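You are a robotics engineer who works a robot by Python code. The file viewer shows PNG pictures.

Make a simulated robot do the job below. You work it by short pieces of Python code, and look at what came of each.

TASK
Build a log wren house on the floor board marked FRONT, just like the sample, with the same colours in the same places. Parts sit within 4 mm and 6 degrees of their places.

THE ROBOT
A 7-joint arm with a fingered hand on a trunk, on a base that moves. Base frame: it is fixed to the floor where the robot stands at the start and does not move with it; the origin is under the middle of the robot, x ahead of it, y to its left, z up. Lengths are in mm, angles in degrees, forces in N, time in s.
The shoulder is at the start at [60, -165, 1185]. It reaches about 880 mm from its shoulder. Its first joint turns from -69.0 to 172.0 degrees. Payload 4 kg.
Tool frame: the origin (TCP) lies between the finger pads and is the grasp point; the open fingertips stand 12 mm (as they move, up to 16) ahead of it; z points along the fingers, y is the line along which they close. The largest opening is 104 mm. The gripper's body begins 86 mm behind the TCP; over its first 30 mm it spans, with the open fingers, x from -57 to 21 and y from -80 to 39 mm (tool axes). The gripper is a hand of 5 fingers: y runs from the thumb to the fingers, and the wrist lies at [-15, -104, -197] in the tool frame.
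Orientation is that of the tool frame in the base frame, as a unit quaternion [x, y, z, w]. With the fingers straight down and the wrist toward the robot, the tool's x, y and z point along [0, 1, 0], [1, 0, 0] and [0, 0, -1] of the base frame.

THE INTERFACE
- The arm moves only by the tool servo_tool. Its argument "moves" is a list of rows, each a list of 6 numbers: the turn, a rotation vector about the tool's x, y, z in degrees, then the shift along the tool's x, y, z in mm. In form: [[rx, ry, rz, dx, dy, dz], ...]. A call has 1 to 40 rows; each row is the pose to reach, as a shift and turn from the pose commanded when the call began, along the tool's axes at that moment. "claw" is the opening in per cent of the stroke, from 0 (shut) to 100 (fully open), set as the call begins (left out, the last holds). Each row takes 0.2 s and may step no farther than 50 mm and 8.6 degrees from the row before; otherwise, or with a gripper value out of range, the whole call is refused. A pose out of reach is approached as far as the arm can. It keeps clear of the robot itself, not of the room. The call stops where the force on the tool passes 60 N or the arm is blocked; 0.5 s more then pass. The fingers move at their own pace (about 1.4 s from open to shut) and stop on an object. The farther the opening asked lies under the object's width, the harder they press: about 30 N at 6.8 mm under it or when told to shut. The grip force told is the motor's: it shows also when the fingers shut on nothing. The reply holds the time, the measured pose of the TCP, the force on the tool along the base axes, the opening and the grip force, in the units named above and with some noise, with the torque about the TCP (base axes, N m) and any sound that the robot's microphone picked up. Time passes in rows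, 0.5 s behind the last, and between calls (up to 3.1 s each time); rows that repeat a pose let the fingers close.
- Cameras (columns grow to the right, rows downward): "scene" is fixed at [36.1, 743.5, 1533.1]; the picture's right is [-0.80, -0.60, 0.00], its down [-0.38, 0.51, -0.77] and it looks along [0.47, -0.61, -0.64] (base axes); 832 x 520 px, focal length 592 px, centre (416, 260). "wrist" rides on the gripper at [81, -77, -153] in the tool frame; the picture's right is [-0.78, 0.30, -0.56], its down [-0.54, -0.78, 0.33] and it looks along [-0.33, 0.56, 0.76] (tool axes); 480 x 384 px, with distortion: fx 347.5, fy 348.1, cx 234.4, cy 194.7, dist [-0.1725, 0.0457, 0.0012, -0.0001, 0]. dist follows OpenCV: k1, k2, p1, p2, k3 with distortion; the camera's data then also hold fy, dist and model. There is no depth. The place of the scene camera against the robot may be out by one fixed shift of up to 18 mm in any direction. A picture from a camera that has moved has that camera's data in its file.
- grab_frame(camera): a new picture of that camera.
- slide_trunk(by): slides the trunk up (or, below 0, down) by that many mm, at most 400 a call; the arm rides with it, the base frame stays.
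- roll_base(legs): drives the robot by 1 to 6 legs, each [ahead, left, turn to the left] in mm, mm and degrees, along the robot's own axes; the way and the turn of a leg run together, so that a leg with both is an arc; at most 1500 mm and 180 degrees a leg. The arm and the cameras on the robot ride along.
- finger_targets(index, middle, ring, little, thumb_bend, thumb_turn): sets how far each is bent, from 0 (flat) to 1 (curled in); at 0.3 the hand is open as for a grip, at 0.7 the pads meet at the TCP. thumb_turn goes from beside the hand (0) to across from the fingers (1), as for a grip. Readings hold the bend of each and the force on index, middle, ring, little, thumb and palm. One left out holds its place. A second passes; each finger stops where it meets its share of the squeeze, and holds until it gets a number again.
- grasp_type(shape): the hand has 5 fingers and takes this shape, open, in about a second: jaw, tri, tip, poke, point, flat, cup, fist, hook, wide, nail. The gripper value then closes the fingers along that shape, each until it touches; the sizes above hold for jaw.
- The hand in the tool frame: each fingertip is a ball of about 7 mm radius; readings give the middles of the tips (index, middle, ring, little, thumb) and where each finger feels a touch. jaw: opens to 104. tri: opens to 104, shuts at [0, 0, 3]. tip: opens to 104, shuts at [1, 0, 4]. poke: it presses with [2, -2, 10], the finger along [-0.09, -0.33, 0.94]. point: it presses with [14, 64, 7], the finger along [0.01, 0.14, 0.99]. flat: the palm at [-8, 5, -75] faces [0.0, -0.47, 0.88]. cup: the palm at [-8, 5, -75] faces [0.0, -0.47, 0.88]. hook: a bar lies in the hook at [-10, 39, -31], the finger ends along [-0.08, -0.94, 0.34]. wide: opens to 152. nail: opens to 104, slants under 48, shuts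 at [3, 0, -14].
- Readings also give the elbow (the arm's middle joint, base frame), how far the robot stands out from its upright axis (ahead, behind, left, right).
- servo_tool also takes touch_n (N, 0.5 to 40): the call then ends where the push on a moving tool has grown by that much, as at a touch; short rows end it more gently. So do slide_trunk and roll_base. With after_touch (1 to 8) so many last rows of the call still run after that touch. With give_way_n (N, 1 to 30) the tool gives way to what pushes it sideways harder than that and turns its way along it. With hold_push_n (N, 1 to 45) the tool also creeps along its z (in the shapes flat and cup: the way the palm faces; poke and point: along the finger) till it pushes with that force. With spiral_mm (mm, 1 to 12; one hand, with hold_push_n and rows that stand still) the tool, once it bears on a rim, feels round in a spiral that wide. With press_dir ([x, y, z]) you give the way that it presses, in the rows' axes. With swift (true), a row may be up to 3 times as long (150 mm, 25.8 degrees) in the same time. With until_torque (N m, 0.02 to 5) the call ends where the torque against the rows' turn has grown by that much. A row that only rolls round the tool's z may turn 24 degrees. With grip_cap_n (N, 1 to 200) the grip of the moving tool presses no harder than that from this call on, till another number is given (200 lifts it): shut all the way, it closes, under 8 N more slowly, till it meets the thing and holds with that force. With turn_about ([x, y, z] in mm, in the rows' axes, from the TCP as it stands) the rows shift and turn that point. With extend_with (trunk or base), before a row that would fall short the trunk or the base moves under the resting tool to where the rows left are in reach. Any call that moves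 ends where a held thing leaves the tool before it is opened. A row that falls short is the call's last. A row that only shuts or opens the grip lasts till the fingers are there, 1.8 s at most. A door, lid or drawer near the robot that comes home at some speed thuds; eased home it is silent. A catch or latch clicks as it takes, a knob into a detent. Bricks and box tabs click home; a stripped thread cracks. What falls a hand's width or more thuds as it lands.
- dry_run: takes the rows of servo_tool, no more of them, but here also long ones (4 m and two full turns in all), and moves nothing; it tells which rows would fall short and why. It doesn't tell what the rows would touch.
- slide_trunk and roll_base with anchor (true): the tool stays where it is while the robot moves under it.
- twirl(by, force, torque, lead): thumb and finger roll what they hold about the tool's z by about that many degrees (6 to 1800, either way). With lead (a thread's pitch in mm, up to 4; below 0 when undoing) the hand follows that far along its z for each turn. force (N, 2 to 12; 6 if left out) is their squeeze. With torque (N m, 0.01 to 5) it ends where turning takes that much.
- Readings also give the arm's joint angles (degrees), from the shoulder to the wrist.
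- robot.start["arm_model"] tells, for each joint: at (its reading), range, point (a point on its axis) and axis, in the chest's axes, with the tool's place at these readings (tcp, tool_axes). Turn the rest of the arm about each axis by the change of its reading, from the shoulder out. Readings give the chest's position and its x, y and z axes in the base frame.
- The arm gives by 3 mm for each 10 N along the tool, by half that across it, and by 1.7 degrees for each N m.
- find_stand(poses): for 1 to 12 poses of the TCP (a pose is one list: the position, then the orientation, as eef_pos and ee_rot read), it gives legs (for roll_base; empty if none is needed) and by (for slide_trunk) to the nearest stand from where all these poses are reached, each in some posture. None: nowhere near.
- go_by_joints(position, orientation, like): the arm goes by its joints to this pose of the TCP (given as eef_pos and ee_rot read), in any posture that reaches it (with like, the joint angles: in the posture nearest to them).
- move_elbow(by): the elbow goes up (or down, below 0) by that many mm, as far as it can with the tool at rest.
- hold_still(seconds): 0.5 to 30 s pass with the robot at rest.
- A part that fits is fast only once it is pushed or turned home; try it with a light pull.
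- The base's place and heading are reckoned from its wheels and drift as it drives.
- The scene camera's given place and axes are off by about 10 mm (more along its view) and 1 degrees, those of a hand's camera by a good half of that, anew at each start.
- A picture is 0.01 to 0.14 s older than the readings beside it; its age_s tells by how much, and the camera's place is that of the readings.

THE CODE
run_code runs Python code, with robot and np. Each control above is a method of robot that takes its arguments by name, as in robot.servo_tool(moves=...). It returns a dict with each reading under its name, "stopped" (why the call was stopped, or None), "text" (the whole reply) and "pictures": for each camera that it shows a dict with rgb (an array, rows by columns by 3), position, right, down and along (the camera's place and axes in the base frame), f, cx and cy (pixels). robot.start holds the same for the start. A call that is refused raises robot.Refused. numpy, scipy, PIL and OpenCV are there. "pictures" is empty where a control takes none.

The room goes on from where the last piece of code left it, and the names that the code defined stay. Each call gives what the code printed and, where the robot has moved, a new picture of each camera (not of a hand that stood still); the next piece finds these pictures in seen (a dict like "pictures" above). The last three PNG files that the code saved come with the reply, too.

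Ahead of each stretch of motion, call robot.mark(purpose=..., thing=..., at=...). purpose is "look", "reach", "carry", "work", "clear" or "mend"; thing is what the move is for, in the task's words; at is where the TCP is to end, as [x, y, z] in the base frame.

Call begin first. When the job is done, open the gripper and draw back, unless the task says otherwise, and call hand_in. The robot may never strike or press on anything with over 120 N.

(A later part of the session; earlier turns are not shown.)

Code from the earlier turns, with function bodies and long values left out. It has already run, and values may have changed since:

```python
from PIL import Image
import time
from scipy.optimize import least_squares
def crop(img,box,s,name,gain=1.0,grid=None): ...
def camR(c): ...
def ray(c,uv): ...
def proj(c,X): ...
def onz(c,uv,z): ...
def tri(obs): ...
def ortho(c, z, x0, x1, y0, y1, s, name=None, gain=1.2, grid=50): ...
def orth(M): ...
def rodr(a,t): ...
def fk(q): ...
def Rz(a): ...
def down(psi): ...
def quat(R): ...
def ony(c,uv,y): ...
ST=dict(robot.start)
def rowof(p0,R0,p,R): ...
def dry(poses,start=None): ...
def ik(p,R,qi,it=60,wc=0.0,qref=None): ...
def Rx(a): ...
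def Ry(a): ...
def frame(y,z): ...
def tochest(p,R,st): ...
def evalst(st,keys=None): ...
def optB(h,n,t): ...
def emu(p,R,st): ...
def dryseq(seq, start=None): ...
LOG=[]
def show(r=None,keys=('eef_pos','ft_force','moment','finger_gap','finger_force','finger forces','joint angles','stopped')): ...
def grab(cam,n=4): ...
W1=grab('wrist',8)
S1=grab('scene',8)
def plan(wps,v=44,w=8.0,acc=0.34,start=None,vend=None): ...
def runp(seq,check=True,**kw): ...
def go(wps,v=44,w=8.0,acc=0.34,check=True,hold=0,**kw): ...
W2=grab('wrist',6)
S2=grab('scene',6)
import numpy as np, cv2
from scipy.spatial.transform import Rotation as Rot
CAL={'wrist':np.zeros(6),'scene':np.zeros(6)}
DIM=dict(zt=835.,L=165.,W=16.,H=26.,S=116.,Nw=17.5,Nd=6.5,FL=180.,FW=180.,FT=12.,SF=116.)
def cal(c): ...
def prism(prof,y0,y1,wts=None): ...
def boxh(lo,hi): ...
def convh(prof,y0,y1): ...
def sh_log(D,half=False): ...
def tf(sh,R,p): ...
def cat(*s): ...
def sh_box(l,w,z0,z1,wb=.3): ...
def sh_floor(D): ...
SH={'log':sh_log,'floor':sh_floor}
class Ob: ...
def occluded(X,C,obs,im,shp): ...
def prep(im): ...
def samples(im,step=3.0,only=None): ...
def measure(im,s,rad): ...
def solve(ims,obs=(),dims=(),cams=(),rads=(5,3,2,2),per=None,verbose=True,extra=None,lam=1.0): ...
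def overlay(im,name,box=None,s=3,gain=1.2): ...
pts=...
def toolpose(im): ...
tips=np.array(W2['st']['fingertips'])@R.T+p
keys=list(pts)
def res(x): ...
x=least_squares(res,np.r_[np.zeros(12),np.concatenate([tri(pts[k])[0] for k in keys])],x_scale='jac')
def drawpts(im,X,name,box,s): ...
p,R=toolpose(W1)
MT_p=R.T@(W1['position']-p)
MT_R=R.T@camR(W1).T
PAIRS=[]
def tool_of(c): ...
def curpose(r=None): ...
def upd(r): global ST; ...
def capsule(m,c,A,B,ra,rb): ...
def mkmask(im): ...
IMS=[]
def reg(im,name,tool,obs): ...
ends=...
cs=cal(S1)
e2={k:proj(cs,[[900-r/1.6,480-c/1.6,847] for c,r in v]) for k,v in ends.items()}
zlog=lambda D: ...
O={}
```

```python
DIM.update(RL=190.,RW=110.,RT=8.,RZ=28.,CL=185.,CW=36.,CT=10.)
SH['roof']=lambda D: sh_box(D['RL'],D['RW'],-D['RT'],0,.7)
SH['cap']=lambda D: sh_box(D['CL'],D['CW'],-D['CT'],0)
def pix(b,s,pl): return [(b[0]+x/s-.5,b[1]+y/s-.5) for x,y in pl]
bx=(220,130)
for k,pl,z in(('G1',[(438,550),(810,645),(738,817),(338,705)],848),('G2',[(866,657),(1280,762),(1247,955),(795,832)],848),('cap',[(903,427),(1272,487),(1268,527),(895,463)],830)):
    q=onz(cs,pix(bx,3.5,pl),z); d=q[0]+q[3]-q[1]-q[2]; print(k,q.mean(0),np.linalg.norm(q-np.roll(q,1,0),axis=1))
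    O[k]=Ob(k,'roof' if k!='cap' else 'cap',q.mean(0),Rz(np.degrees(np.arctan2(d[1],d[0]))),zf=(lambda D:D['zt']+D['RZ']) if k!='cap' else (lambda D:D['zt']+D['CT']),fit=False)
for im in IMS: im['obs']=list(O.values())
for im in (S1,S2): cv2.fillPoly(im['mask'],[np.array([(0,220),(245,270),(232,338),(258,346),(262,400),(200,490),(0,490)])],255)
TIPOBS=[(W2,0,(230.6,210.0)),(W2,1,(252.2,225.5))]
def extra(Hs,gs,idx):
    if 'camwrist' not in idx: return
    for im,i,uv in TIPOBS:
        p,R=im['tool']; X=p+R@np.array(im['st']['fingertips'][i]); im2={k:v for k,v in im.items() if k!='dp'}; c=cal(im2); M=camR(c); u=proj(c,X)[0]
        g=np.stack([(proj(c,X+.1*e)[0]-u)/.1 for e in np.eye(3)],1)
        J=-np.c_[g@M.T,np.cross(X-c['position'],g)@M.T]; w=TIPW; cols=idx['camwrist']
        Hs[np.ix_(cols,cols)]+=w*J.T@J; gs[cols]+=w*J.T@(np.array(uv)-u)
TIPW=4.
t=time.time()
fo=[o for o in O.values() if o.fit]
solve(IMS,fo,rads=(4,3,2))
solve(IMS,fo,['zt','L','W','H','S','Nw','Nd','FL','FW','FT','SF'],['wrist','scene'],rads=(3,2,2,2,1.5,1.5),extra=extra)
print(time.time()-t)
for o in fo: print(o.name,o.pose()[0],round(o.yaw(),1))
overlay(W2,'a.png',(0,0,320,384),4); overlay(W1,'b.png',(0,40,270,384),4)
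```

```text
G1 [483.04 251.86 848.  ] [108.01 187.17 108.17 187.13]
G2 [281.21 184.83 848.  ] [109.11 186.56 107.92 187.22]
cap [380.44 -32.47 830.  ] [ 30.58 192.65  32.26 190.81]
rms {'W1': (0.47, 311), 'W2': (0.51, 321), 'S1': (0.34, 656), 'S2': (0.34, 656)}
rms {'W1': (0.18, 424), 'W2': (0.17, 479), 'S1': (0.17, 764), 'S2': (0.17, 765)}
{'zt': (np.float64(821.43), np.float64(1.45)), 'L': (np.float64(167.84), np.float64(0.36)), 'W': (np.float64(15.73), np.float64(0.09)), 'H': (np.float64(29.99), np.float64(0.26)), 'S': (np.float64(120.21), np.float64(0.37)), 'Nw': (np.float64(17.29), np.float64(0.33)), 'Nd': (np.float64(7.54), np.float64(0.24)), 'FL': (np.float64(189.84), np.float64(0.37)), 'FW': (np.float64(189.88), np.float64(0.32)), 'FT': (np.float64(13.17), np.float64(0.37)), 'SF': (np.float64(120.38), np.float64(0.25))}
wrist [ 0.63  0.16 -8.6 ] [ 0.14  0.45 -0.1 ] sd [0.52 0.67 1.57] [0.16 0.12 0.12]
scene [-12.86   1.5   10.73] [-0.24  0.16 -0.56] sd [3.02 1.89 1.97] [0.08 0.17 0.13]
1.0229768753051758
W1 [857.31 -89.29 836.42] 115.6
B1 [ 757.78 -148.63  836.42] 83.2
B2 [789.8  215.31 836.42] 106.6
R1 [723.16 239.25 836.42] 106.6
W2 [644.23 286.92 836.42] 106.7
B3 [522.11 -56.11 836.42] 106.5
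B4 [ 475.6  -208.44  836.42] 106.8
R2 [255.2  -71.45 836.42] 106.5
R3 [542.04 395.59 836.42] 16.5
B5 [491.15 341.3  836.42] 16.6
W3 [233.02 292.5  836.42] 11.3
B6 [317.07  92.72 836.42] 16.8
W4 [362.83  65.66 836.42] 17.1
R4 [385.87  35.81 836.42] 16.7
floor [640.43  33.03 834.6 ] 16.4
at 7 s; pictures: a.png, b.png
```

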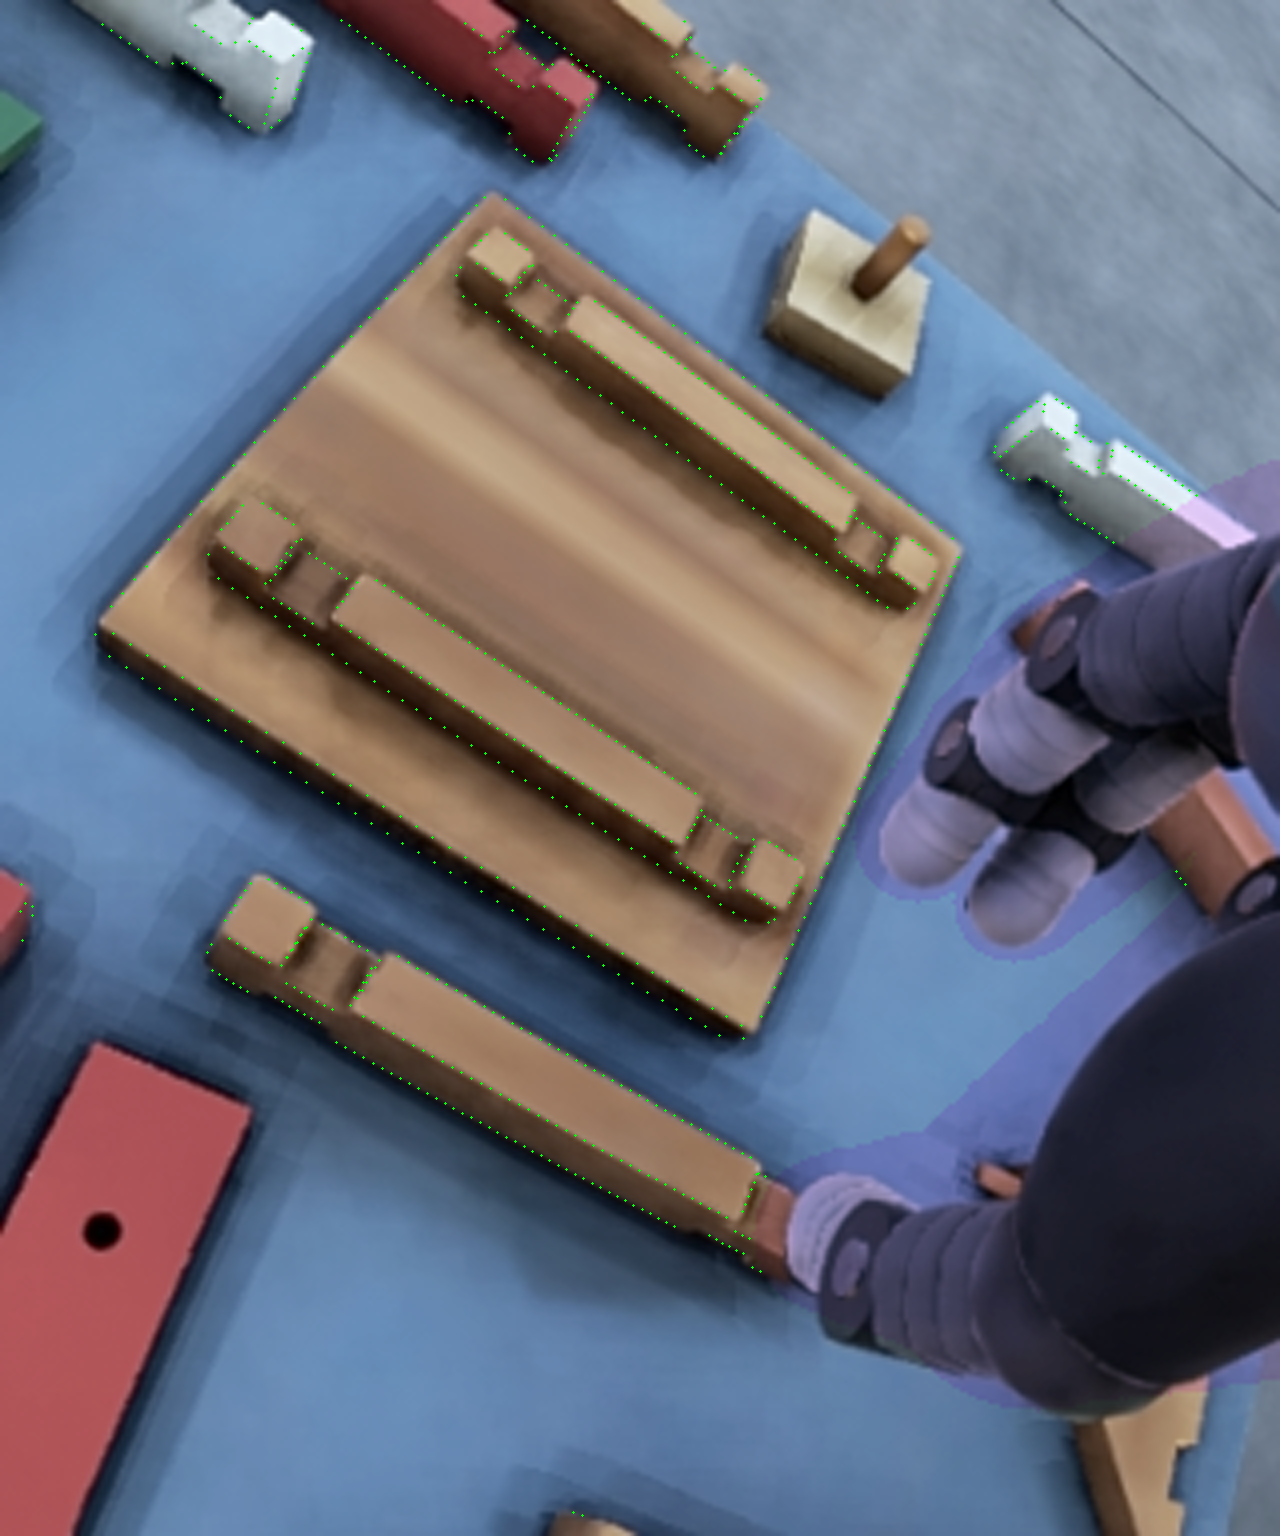

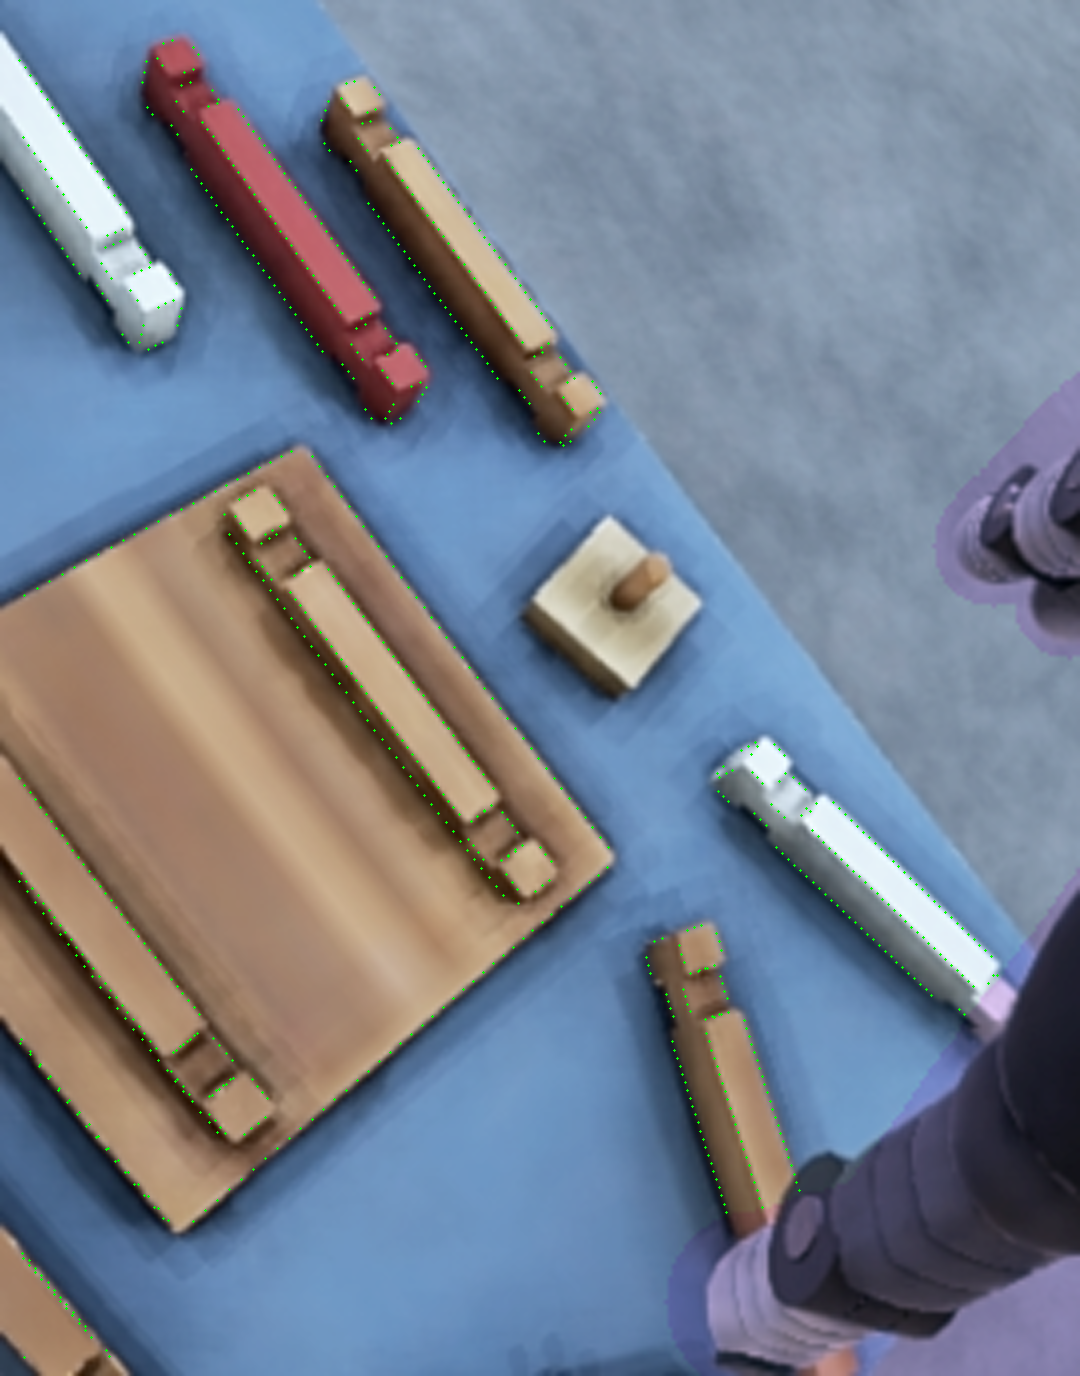

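```python
def snap(name,n=4,obs=None,scene=True):
    w=grab('wrist',n); t=tool_of(w); obs=list(O.values()) if obs is None else obs
    reg(w,'w'+name,t,obs); out=[w]
    if scene:
        s=grab('scene',n); reg(s,'s'+name,t,obs); cv2.fillPoly(s['mask'],[np.array([(0,220),(245,270),(232,338),(258,346),(262,400),(200,490),(0,490)])],255); out.append(s)
    return out
o=O['B3']; pg=o.pose()[0]+[0,0,6.0]; Rg=down(o.yaw()-90)
robot.mark(purpose='reach',thing='brown log',at=pg.tolist())
r=go([(pg+[0,0,70],Rg),(pg,Rg)],v=36,acc=.25,claw=33)
A=snap('B3g'); print(curpose()[0]-pg)
overlay(A[0],'a.png',(0,0,360,384),4,1.5)
```

```text
rows 8 err [-0.2 -1.6  2.1] [-0.3   0.01 -0.04] F [-0.4, -0.4, 0.0] gap 34.4 stopped None
[-0.17 -1.62  2.14]
at 10 s; pictures: scene, wrist, a.png
```

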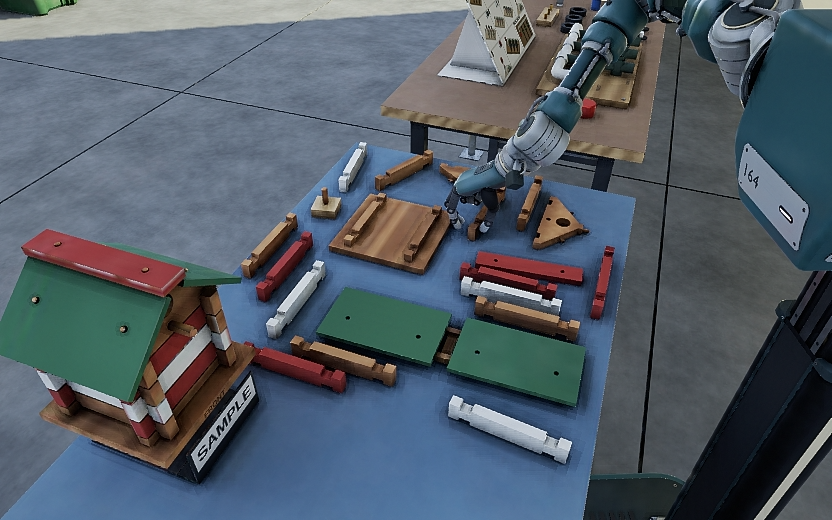

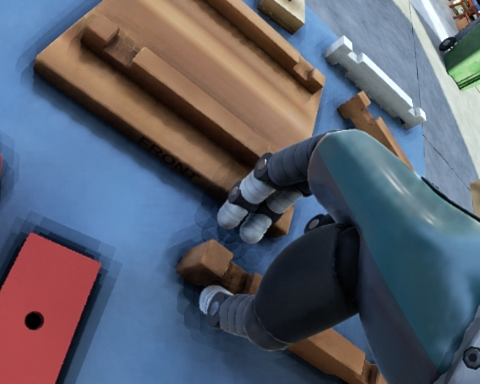

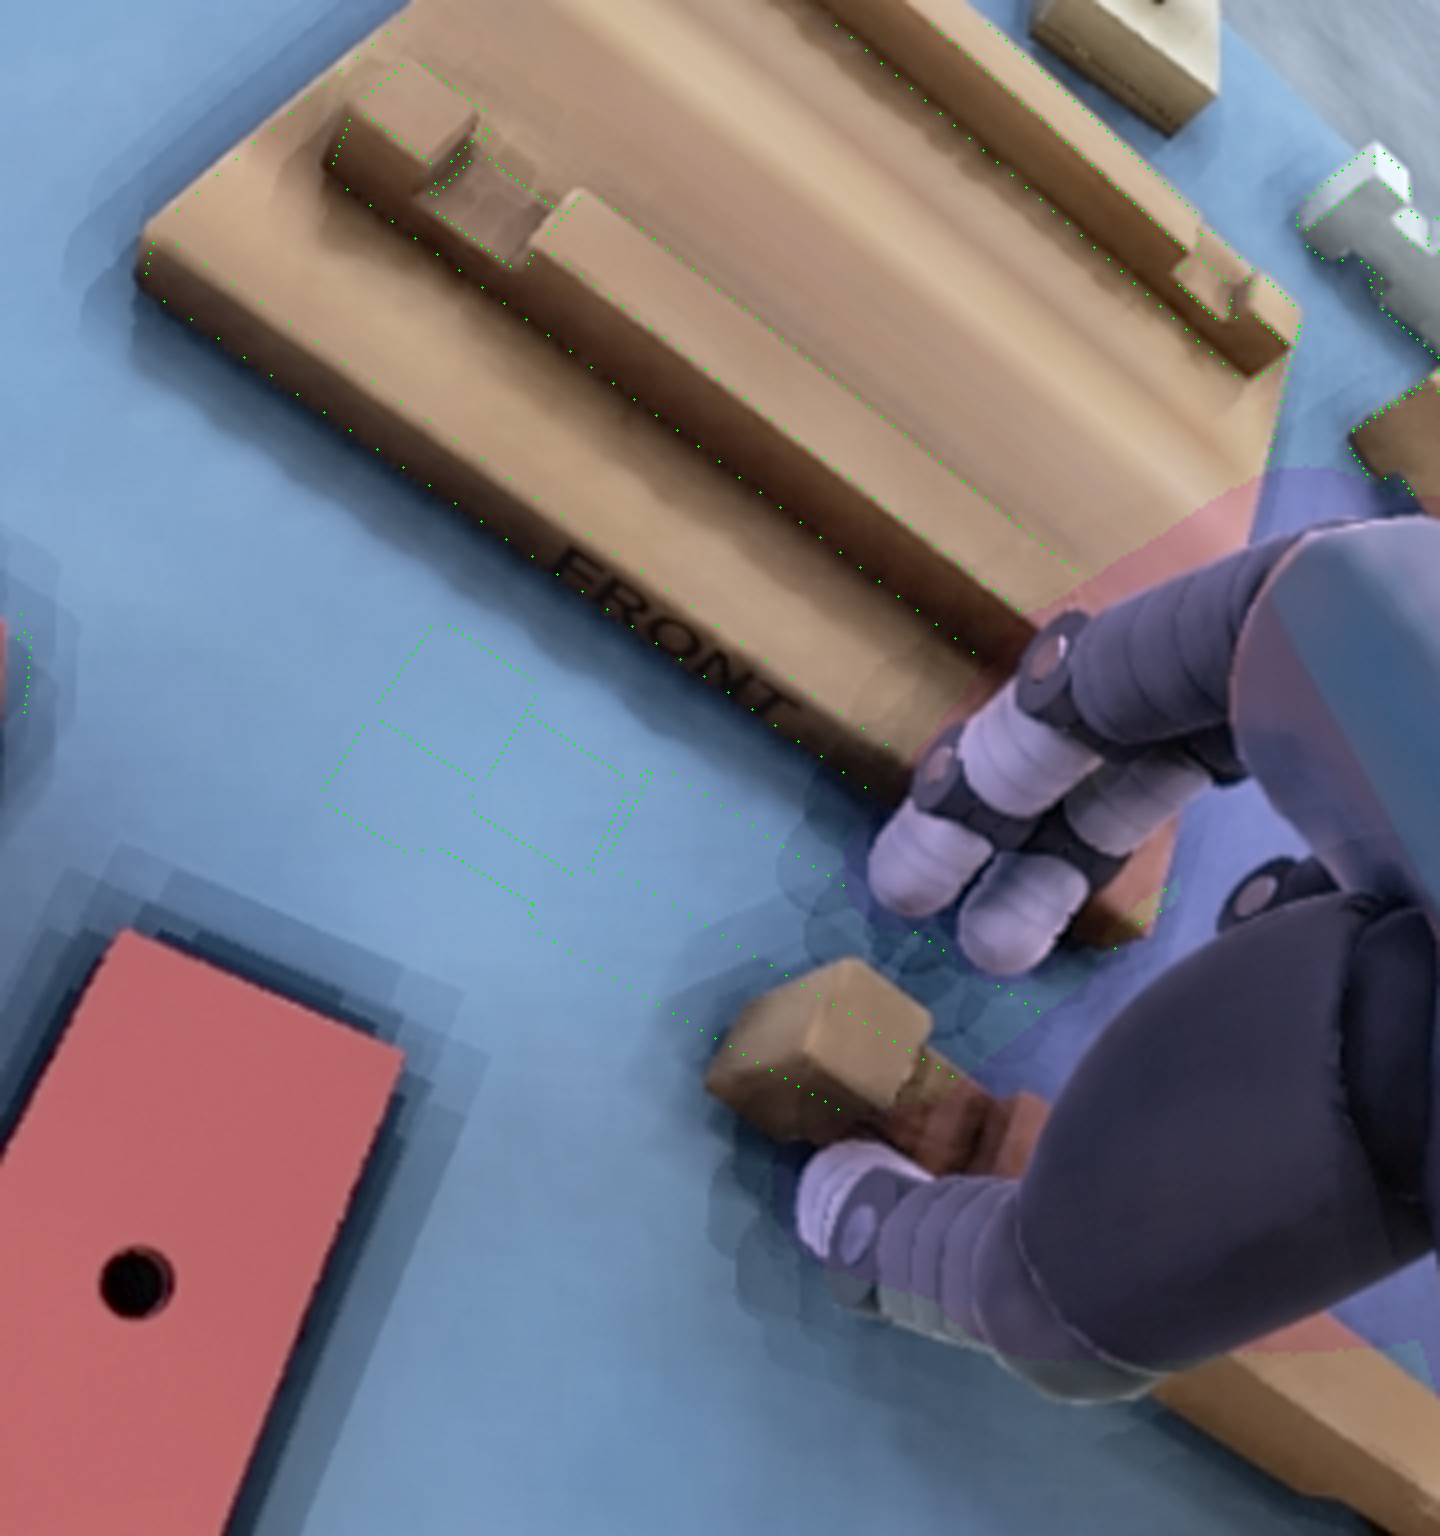

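```python
print(ST['text'])
a=np.hstack([S1['rgb'][140:290,420:600],A[1]['rgb'][140:290,420:600]])
crop(a,(0,0,360,150),4.5,'a.png',1.3)
d=np.abs(S1['rgb'].astype(int)-A[1]['rgb']).max(2); Image.fromarray(np.clip(d*4,0,255).astype(np.uint8)).resize((1664,1040)).save('b.png')
```

```text
clock: 9.7
eef_pos: [523.6, -58.3, 844.7]
ee_rot: [0.598, 0.801, 0.0, 0.002]
ft_force: [-0.4, -0.4, 0.0]
moment: [-0.06, -0.01, 0.01]
finger_gap: 34.4
finger_force: 0.0
shape: tri
bend: [0.57, 0.57, 0.95, 0.96, 0.56, 1.0]
finger forces: [0.0, 0.0, 0.0, 0.0, 0.0, 0.0]
fingertips: [[9.2, 23.9, 4.9], [-9.3, 24.0, 3.5], [-25.3, -6.9, -54.7], [-36.2, -7.7, -62.4], [0.2, -24.8, 3.1]]
joint angles: [52.7, 89.4, -100.2, 122.7, 10.1, -47.9, 99.7]
elbow: [380.8, -337.3, 1245.5]
joints allow a turn about the tool's z of: [110.0, -30.0]
trunk travel left (down, up): [-761.0, 149.0]
robot x, y, heading: [0.4, 2.6, 39.4]
stands out: [423.0, 240.0, 240.0, 576.0]
chest position: [3.7, -2.9, 1264.6]
chest axes: [[0.7719, 0.6357, -0.0009], [-0.6357, 0.7719, 0.0038], [0.0032, -0.0024, 1.0]]
at 10 s; pictures: a.png, b.png
```

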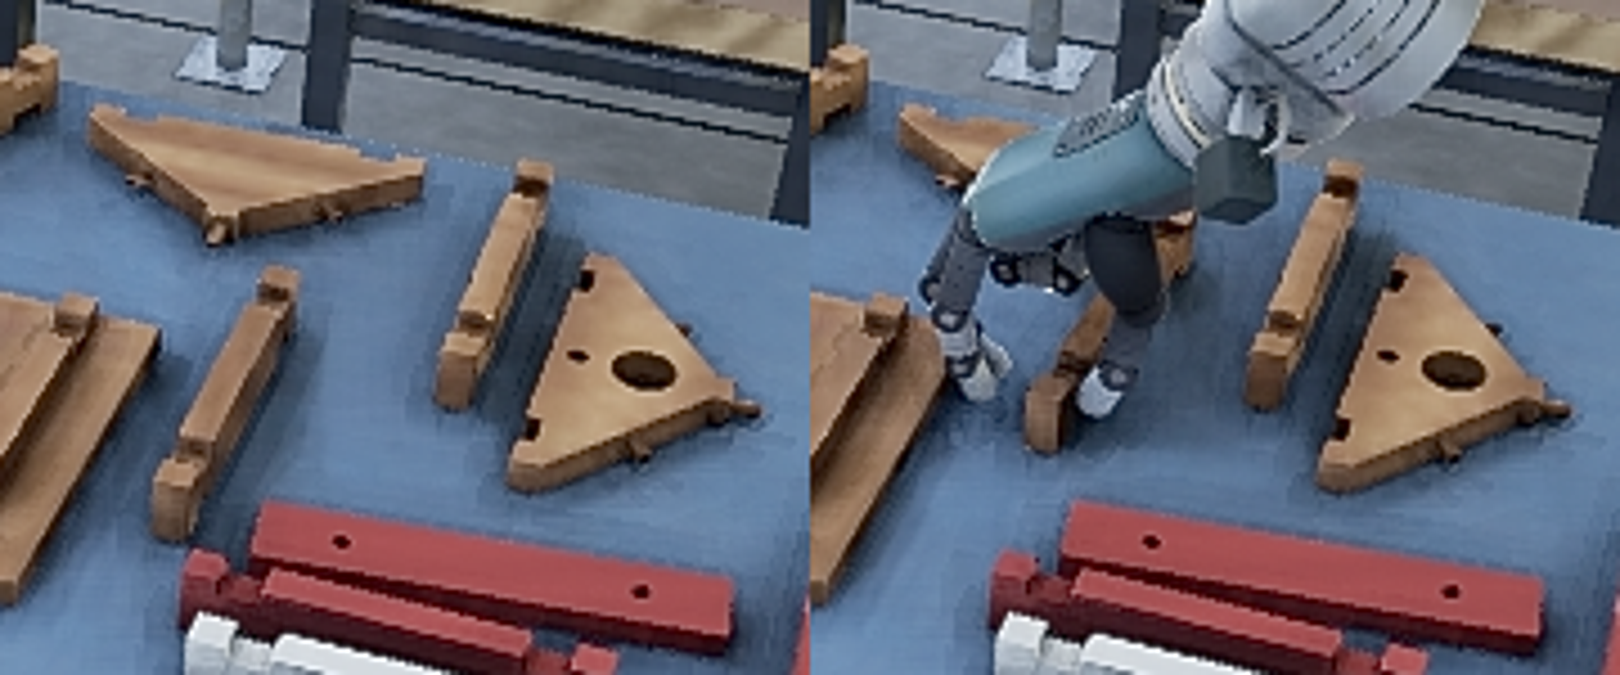

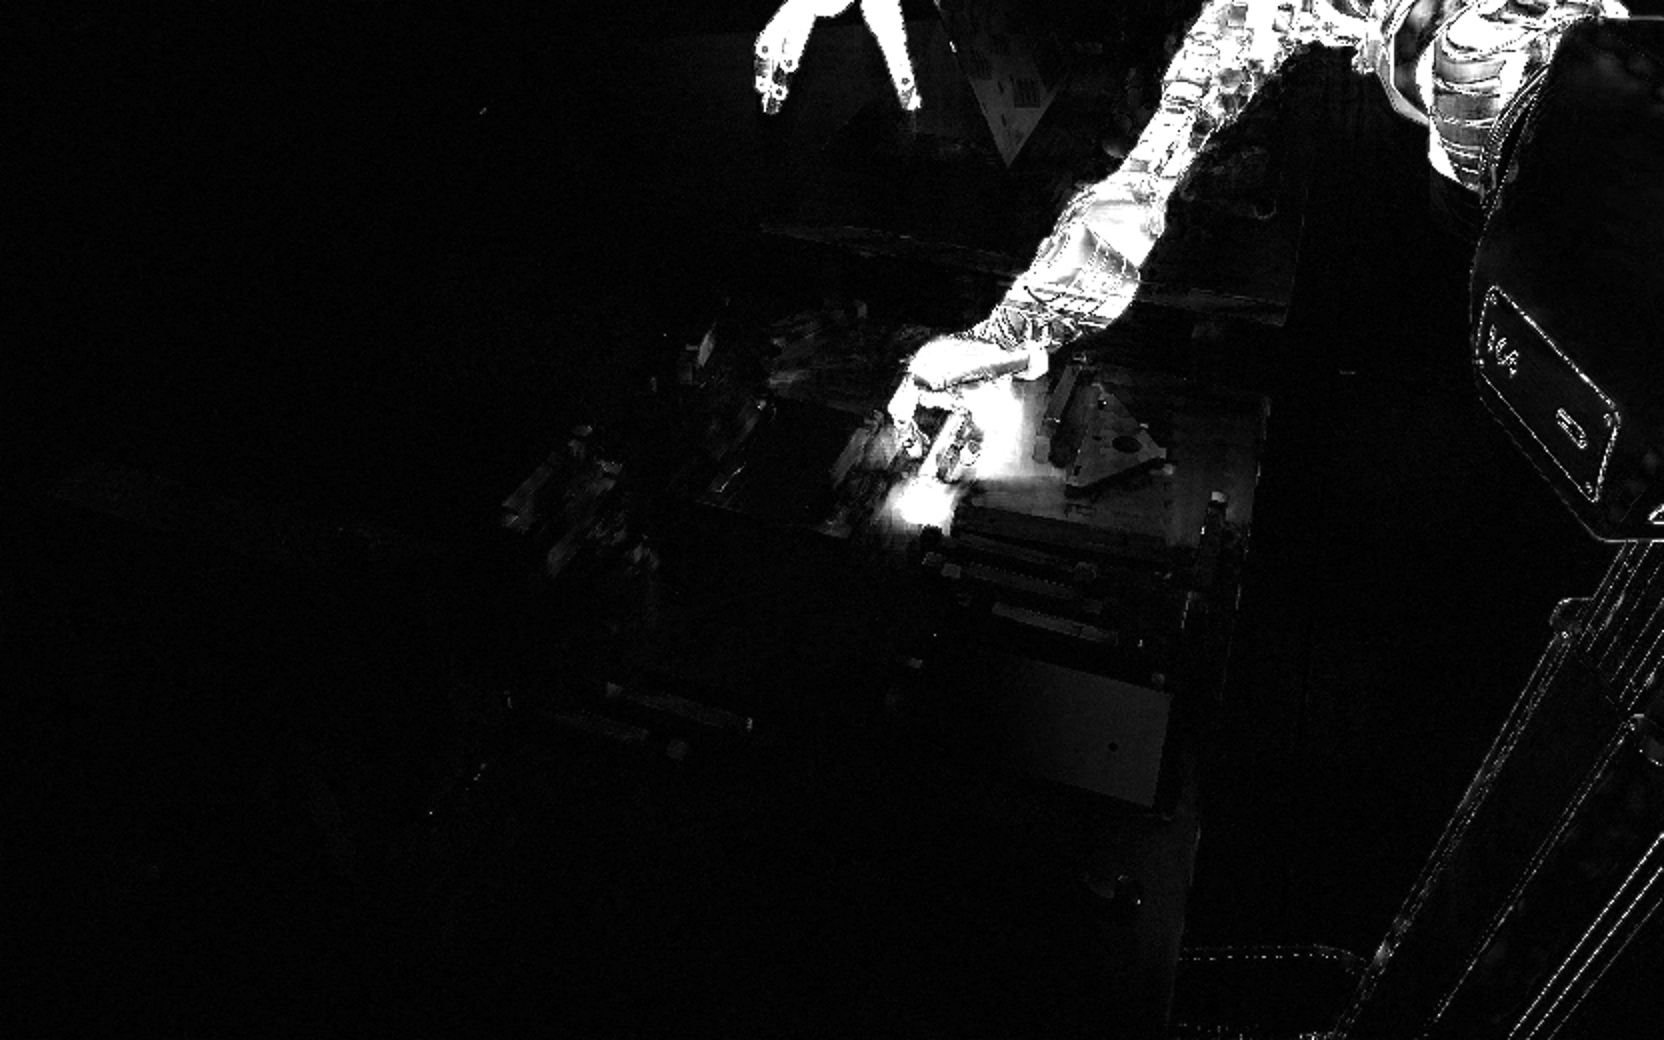

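```python
c=cal(A[0]); a=onz(c,[(868/4-.5,1030/4-.5)],DIM['zt']+DIM['H'])[0]; b=onz(cal(A[1]),[(420+(1180-810)/4.5-.5,140+215/4.5-.5)],DIM['zt']+DIM['H'])[0]
print(a,b,np.linalg.norm(a-b)); d=(a-b)/np.linalg.norm(a-b)
O['B3']=Ob('B3','log',a-76*d,Rz(np.degrees(np.arctan2(d[1],d[0]))),zf=zlog)
for im in A: im['obs']=list(O.values())
def allobs(ims): 
    s=[]
    for im in ims:
        for o in im['obs']:
            if o.fit and o not in s: s.append(o)
    return s
solve(A,[O['B3']],rads=(8,6,4,3))
DL=['zt','L','W','H','S','Nw','Nd','FL','FW','FT','SF']
solve(IMS,allobs(IMS),DL,['wrist','scene'],rads=(4,3,2,2,1.5,1.5),extra=extra,per=(0.5,0.001))
for im in IMS:
    if 'dp' in im: print(im['name'],im['dp'][:3],np.degrees(im['dp'][3:]))
o=O['B3'];print(o.pose()[0],o.yaw(),O['floor'].pose()[0],O['floor'].yaw())
overlay(A[0],'a.png',(0,0,440,384),3.5,1.5); overlay(A[1],'b.png',(440,160,540,260),10,1.5)
```

```text
[511.03 -48.46 851.41] [ 538.6  -198.76  851.41] 152.81233245891505
rms {'wB3g': (0.32, 62), 'sB3g': (0.63, 5)}
rms {'W1': (0.19, 421), 'W2': (0.18, 471), 'S1': (0.18, 761), 'S2': (0.18, 762), 'wB3g': (0.23, 339), 'sB3g': (0.17, 723)}
{'zt': (np.float64(820.94), np.float64(1.42)), 'L': (np.float64(167.47), np.float64(0.42)), 'W': (np.float64(15.71), np.float64(0.08)), 'H': (np.float64(30.41), np.float64(0.21)), 'S': (np.float64(120.12), np.float64(0.36)), 'Nw': (np.float64(17.28), np.float64(0.25)), 'Nd': (np.float64(7.62), np.float64(0.17)), 'FL': (np.float64(189.25), np.float64(0.46)), 'FW': (np.float64(189.53), np.float64(0.45)), 'FT': (np.float64(14.04), np.float64(0.26)), 'SF': (np.float64(119.86), np.float64(0.3))}
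wrist [ 1.58 -0.4  -8.16] [-0.02  0.2  -0.04] sd [0.44 0.62 1.62] [0.15 0.1  0.16]
scene [-15.93  -0.41  11.41] [-0.34  0.36 -0.66] sd [3.58 1.63 2.73] [0.07 0.18 0.14]
W1 [-0.17 -0.16  0.13] [-0.   -0.01  0.03]
W2 [-0.09  0.19 -0.65] [ 0.03  0.   -0.04]
wB3g [ 0.31 -0.07  0.56] [-0.02  0.    0.01]
[ 525.43 -124.41  836.15] 100.45268826197933 [638.92  33.27 834.98] 16.37802552315896
at 10 s; pictures: a.png, b.png
```

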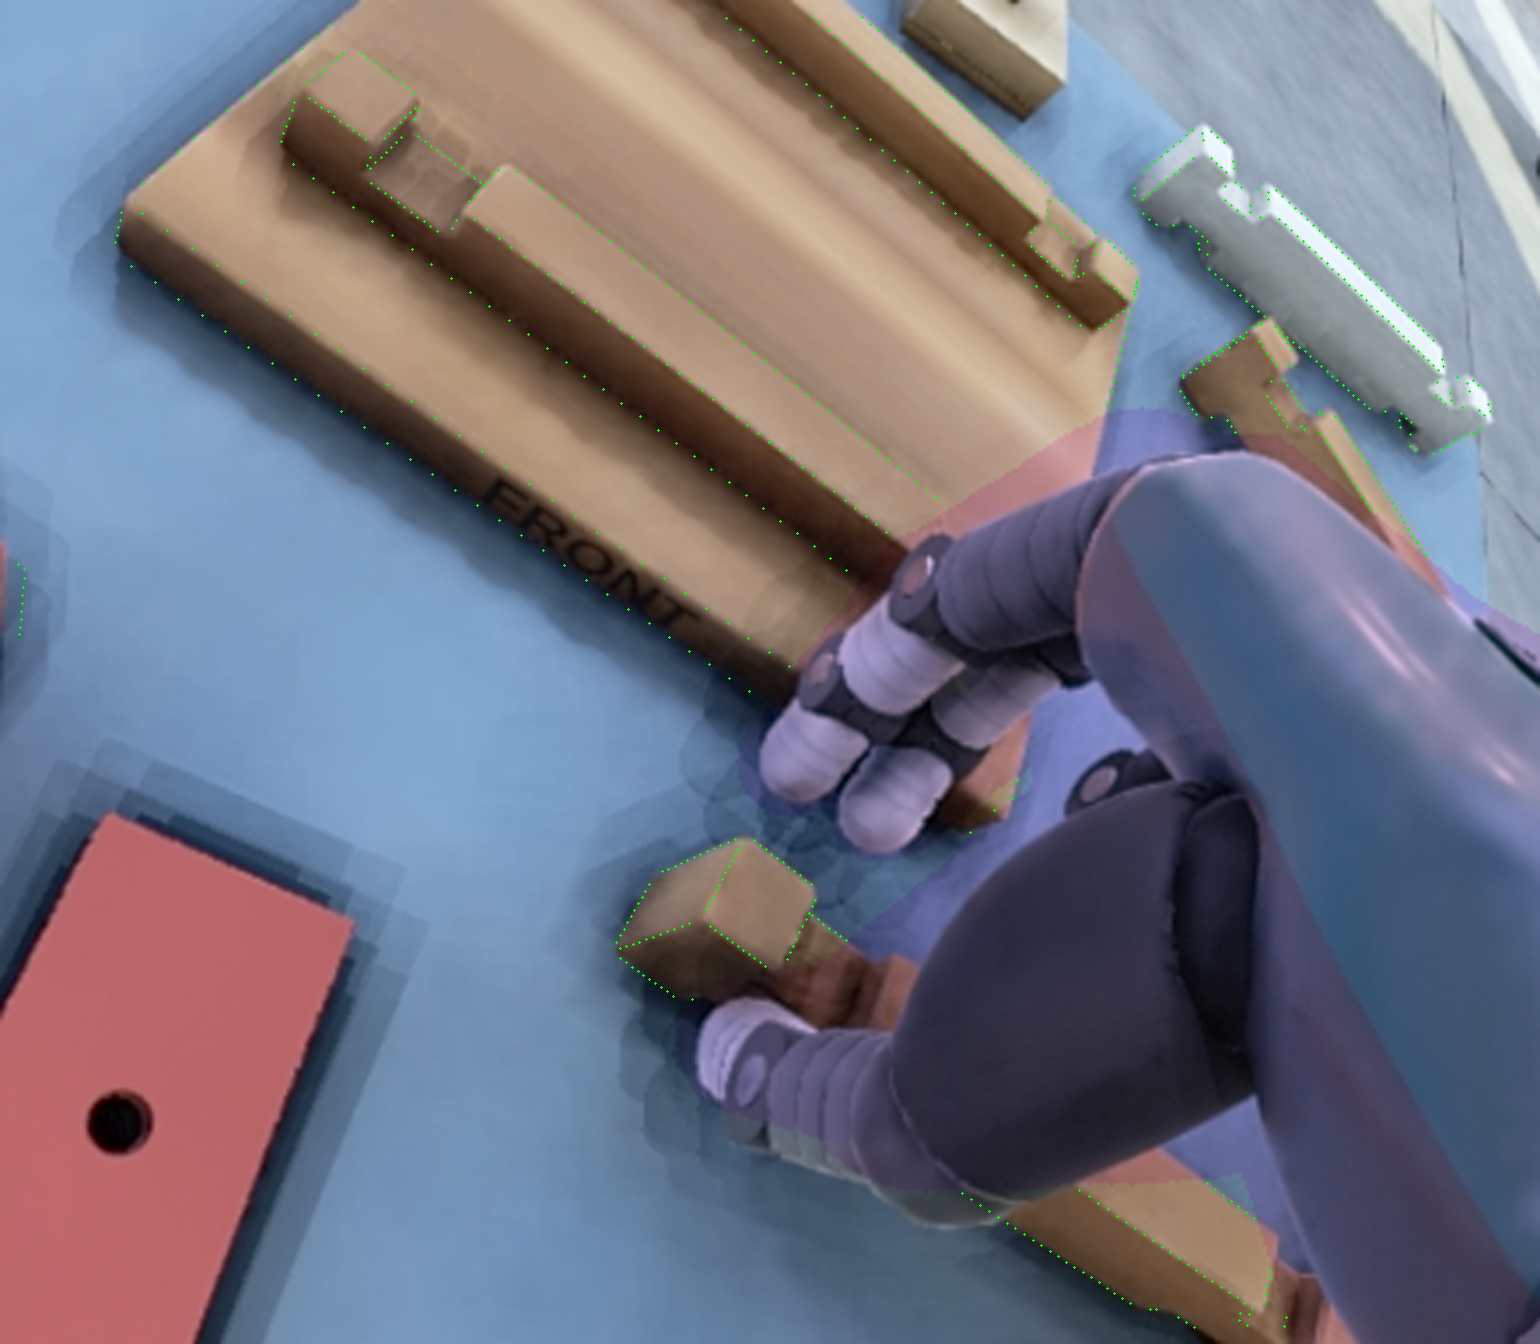

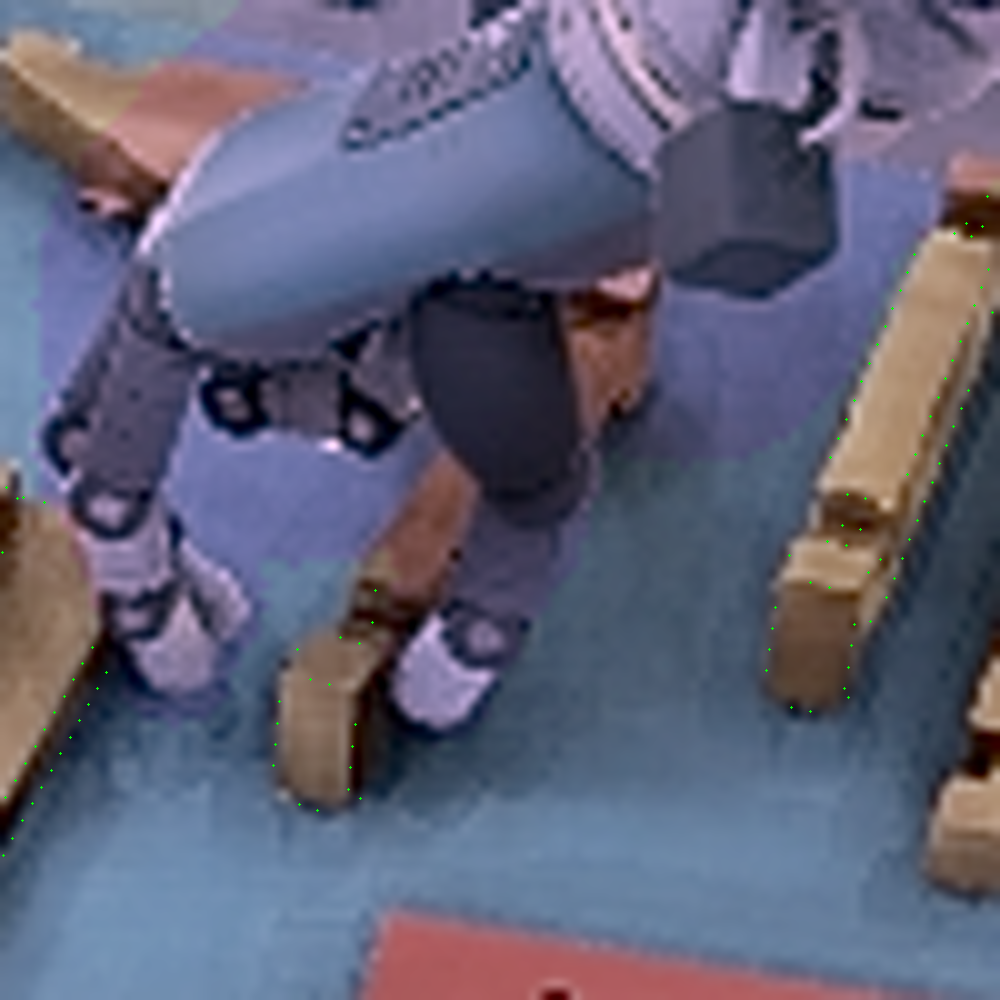

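```python
o=O['B3']; pg=o.pose()[0]+[0,0,6.0]; Rg=down(o.yaw()-90); p,R=curpose()
robot.mark(purpose='reach',thing='brown log',at=pg.tolist())
r=go([(pg+55*Rg[:,0],Rg),(pg,Rg)],v=25,acc=.34)
A=snap('B3g2'); solve(A,[o],rads=(4,3,2)); p,R=curpose(); print('log in tool',R.T@(o.pose()[0]-p),o.yaw())
if abs((R.T@(o.pose()[0]-p))[1])<3 and abs((R.T@(o.pose()[0]-p))[0])<6:
    r=upd(robot.servo_tool(moves=[[0]*6],claw=0,grip_cap_n=15)); print(r['text'])
```

```text
rows 5 err [ 1.2  1.2 -0.6] [ 0.03 -0.1   0.31] F [1.2, 0.6, -0.5] gap 34.4 stopped None
rms {'wB3g2': (0.28, 70), 'sB3g2': (0.44, 15)}
log in tool [-0.15 -0.14  5.37] 100.50039314755442
clock: 13.6
eef_pos: [526.8, -123.6, 843.6]
ee_rot: [0.637, 0.771, 0.002, 0.002]
ft_force: [0.3, -0.2, 0.1]
mean force: [0.08, 0.06, 0.07]
moment: [0.03, 0.04, -0.01]
finger_gap: 8.8
finger_force: 15.3
shape: tri
bend: [0.68, 0.68, 0.99, 1.0, 0.63, 1.0]
finger forces: [7.3, 6.6, 0.0, 0.0, 14.1, 0.1]
fingertips: [[9.9, 9.5, 3.8], [-7.4, 10.9, 3.9], [-25.0, -7.0, -61.3], [-36.4, -7.3, -66.1], [-0.8, -15.9, 3.6]]
touch: [[8.6, 3.9, 4.5], [-8.2, 4.5, 3.9], -, -, [0.4, -11.0, 3.1]]
joint angles: [49.5, 96.6, -101.9, 121.3, 4.9, -42.1, 107.2]
elbow: [355.0, -361.5, 1274.1]
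joints allow a turn about the tool's z of: [110.0, -330.0]
trunk travel left (down, up): [-761.0, 149.0]
robot x, y, heading: [0.4, 2.6, 39.4]
stands out: [372.0, 240.0, 240.0, 575.0]
chest position: [3.6, -3.3, 1264.6]
chest axes: [[0.7719, 0.6357, -0.0007], [-0.6357, 0.7719, 0.004], [0.0031, -0.0027, 1.0]]
at 14 s; pictures: scene, wrist
```

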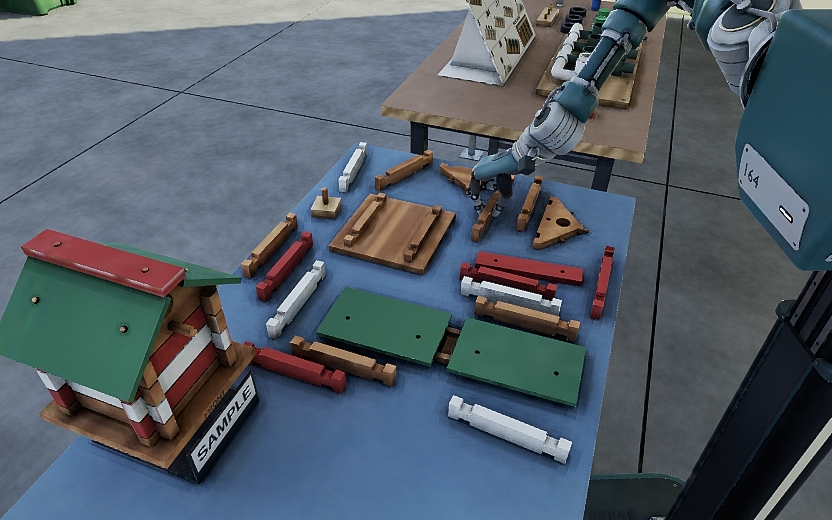

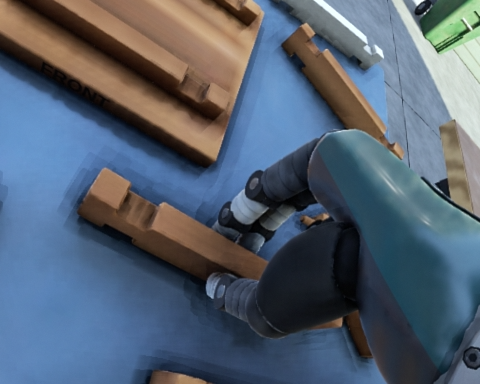

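```python
def mkheld(name):
    o=O[name]; p,R=curpose(); po,Ro=o.pose(); 
    h=Ob(name+'h',o.kind,R.T@(po-p),R.T@Ro,held=True); O[name]=h; return h
def relog(h): return np.r_[h.p,Rot.from_matrix(h.R@np.diag([1,-1,-1.])).as_rotvec(degrees=True)]
h=mkheld('B3'); h.p[1]-=3
A=snap('B3c'); solve(A,[h],rads=(6,4,3,2,1.5)); print(relog(h),h.sd)
def house(u,v,z):
    p,R=O['floor'].pose(); return p+R@np.array([u,v,z])
def hR(): return O['floor'].R
def slot(side,lev):
    S=DIM['S']/2; Hh=PITCH
    if side in 'LR': return house(0,S if side=='L' else -S,Hh/2+lev*Hh),hR()@Rz(180)
    return house(S if side=='B' else -S,0,Hh+lev*Hh),hR()@Rz(90)
PITCH=30.
def toolfor(h,po,Ro):
    R=Ro@h.R.T; return po-R@h.p,R
po,Ro=slot('R',0); pt,Rt=toolfor(h,po+[0,0,22],Ro); p,R=curpose()
robot.mark(purpose='carry',thing='brown log',at=(pt-[0,0,22]).tolist())
r=go([(p+[0,0,60],R),(pt+[0,0,35],Rt),(pt,Rt)])
h=Ob('B3h2','log',h.p,h.R,held=True);O['B3']=h
A=snap('B3p'); solve(A,[h],rads=(4,3,2,1.5)); print(relog(h),h.sd)
overlay(A[0],'a.png',(0,0,440,384),3.5,1.5); overlay(A[1],'b.png',(320,150,480,280),9,1.5)
```

```text
rms {'wB3c': (0.43, 41), 'sB3c': (0.42, 7)}
[ 0.09 -4.8   2.9   0.11 -0.86 -2.12] [0.27 0.66 1.33 0.01 0.02 0.01]
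rows 15 err [ 0.  -2.  -1.1] [-0.05 -0.14 -0.28] F [-0.5, 0.2, 0.3] gap 9.2 stopped None
rms {'wB3p': (0.26, 53), 'sB3p': (0.32, 21)}
[-0.23 -3.45  5.56  1.35 -0.53 -1.54] [0.2  0.28 0.47 0.01 0.01 0.01]
at 18 s; pictures: scene, wrist, a.png, b.png
```

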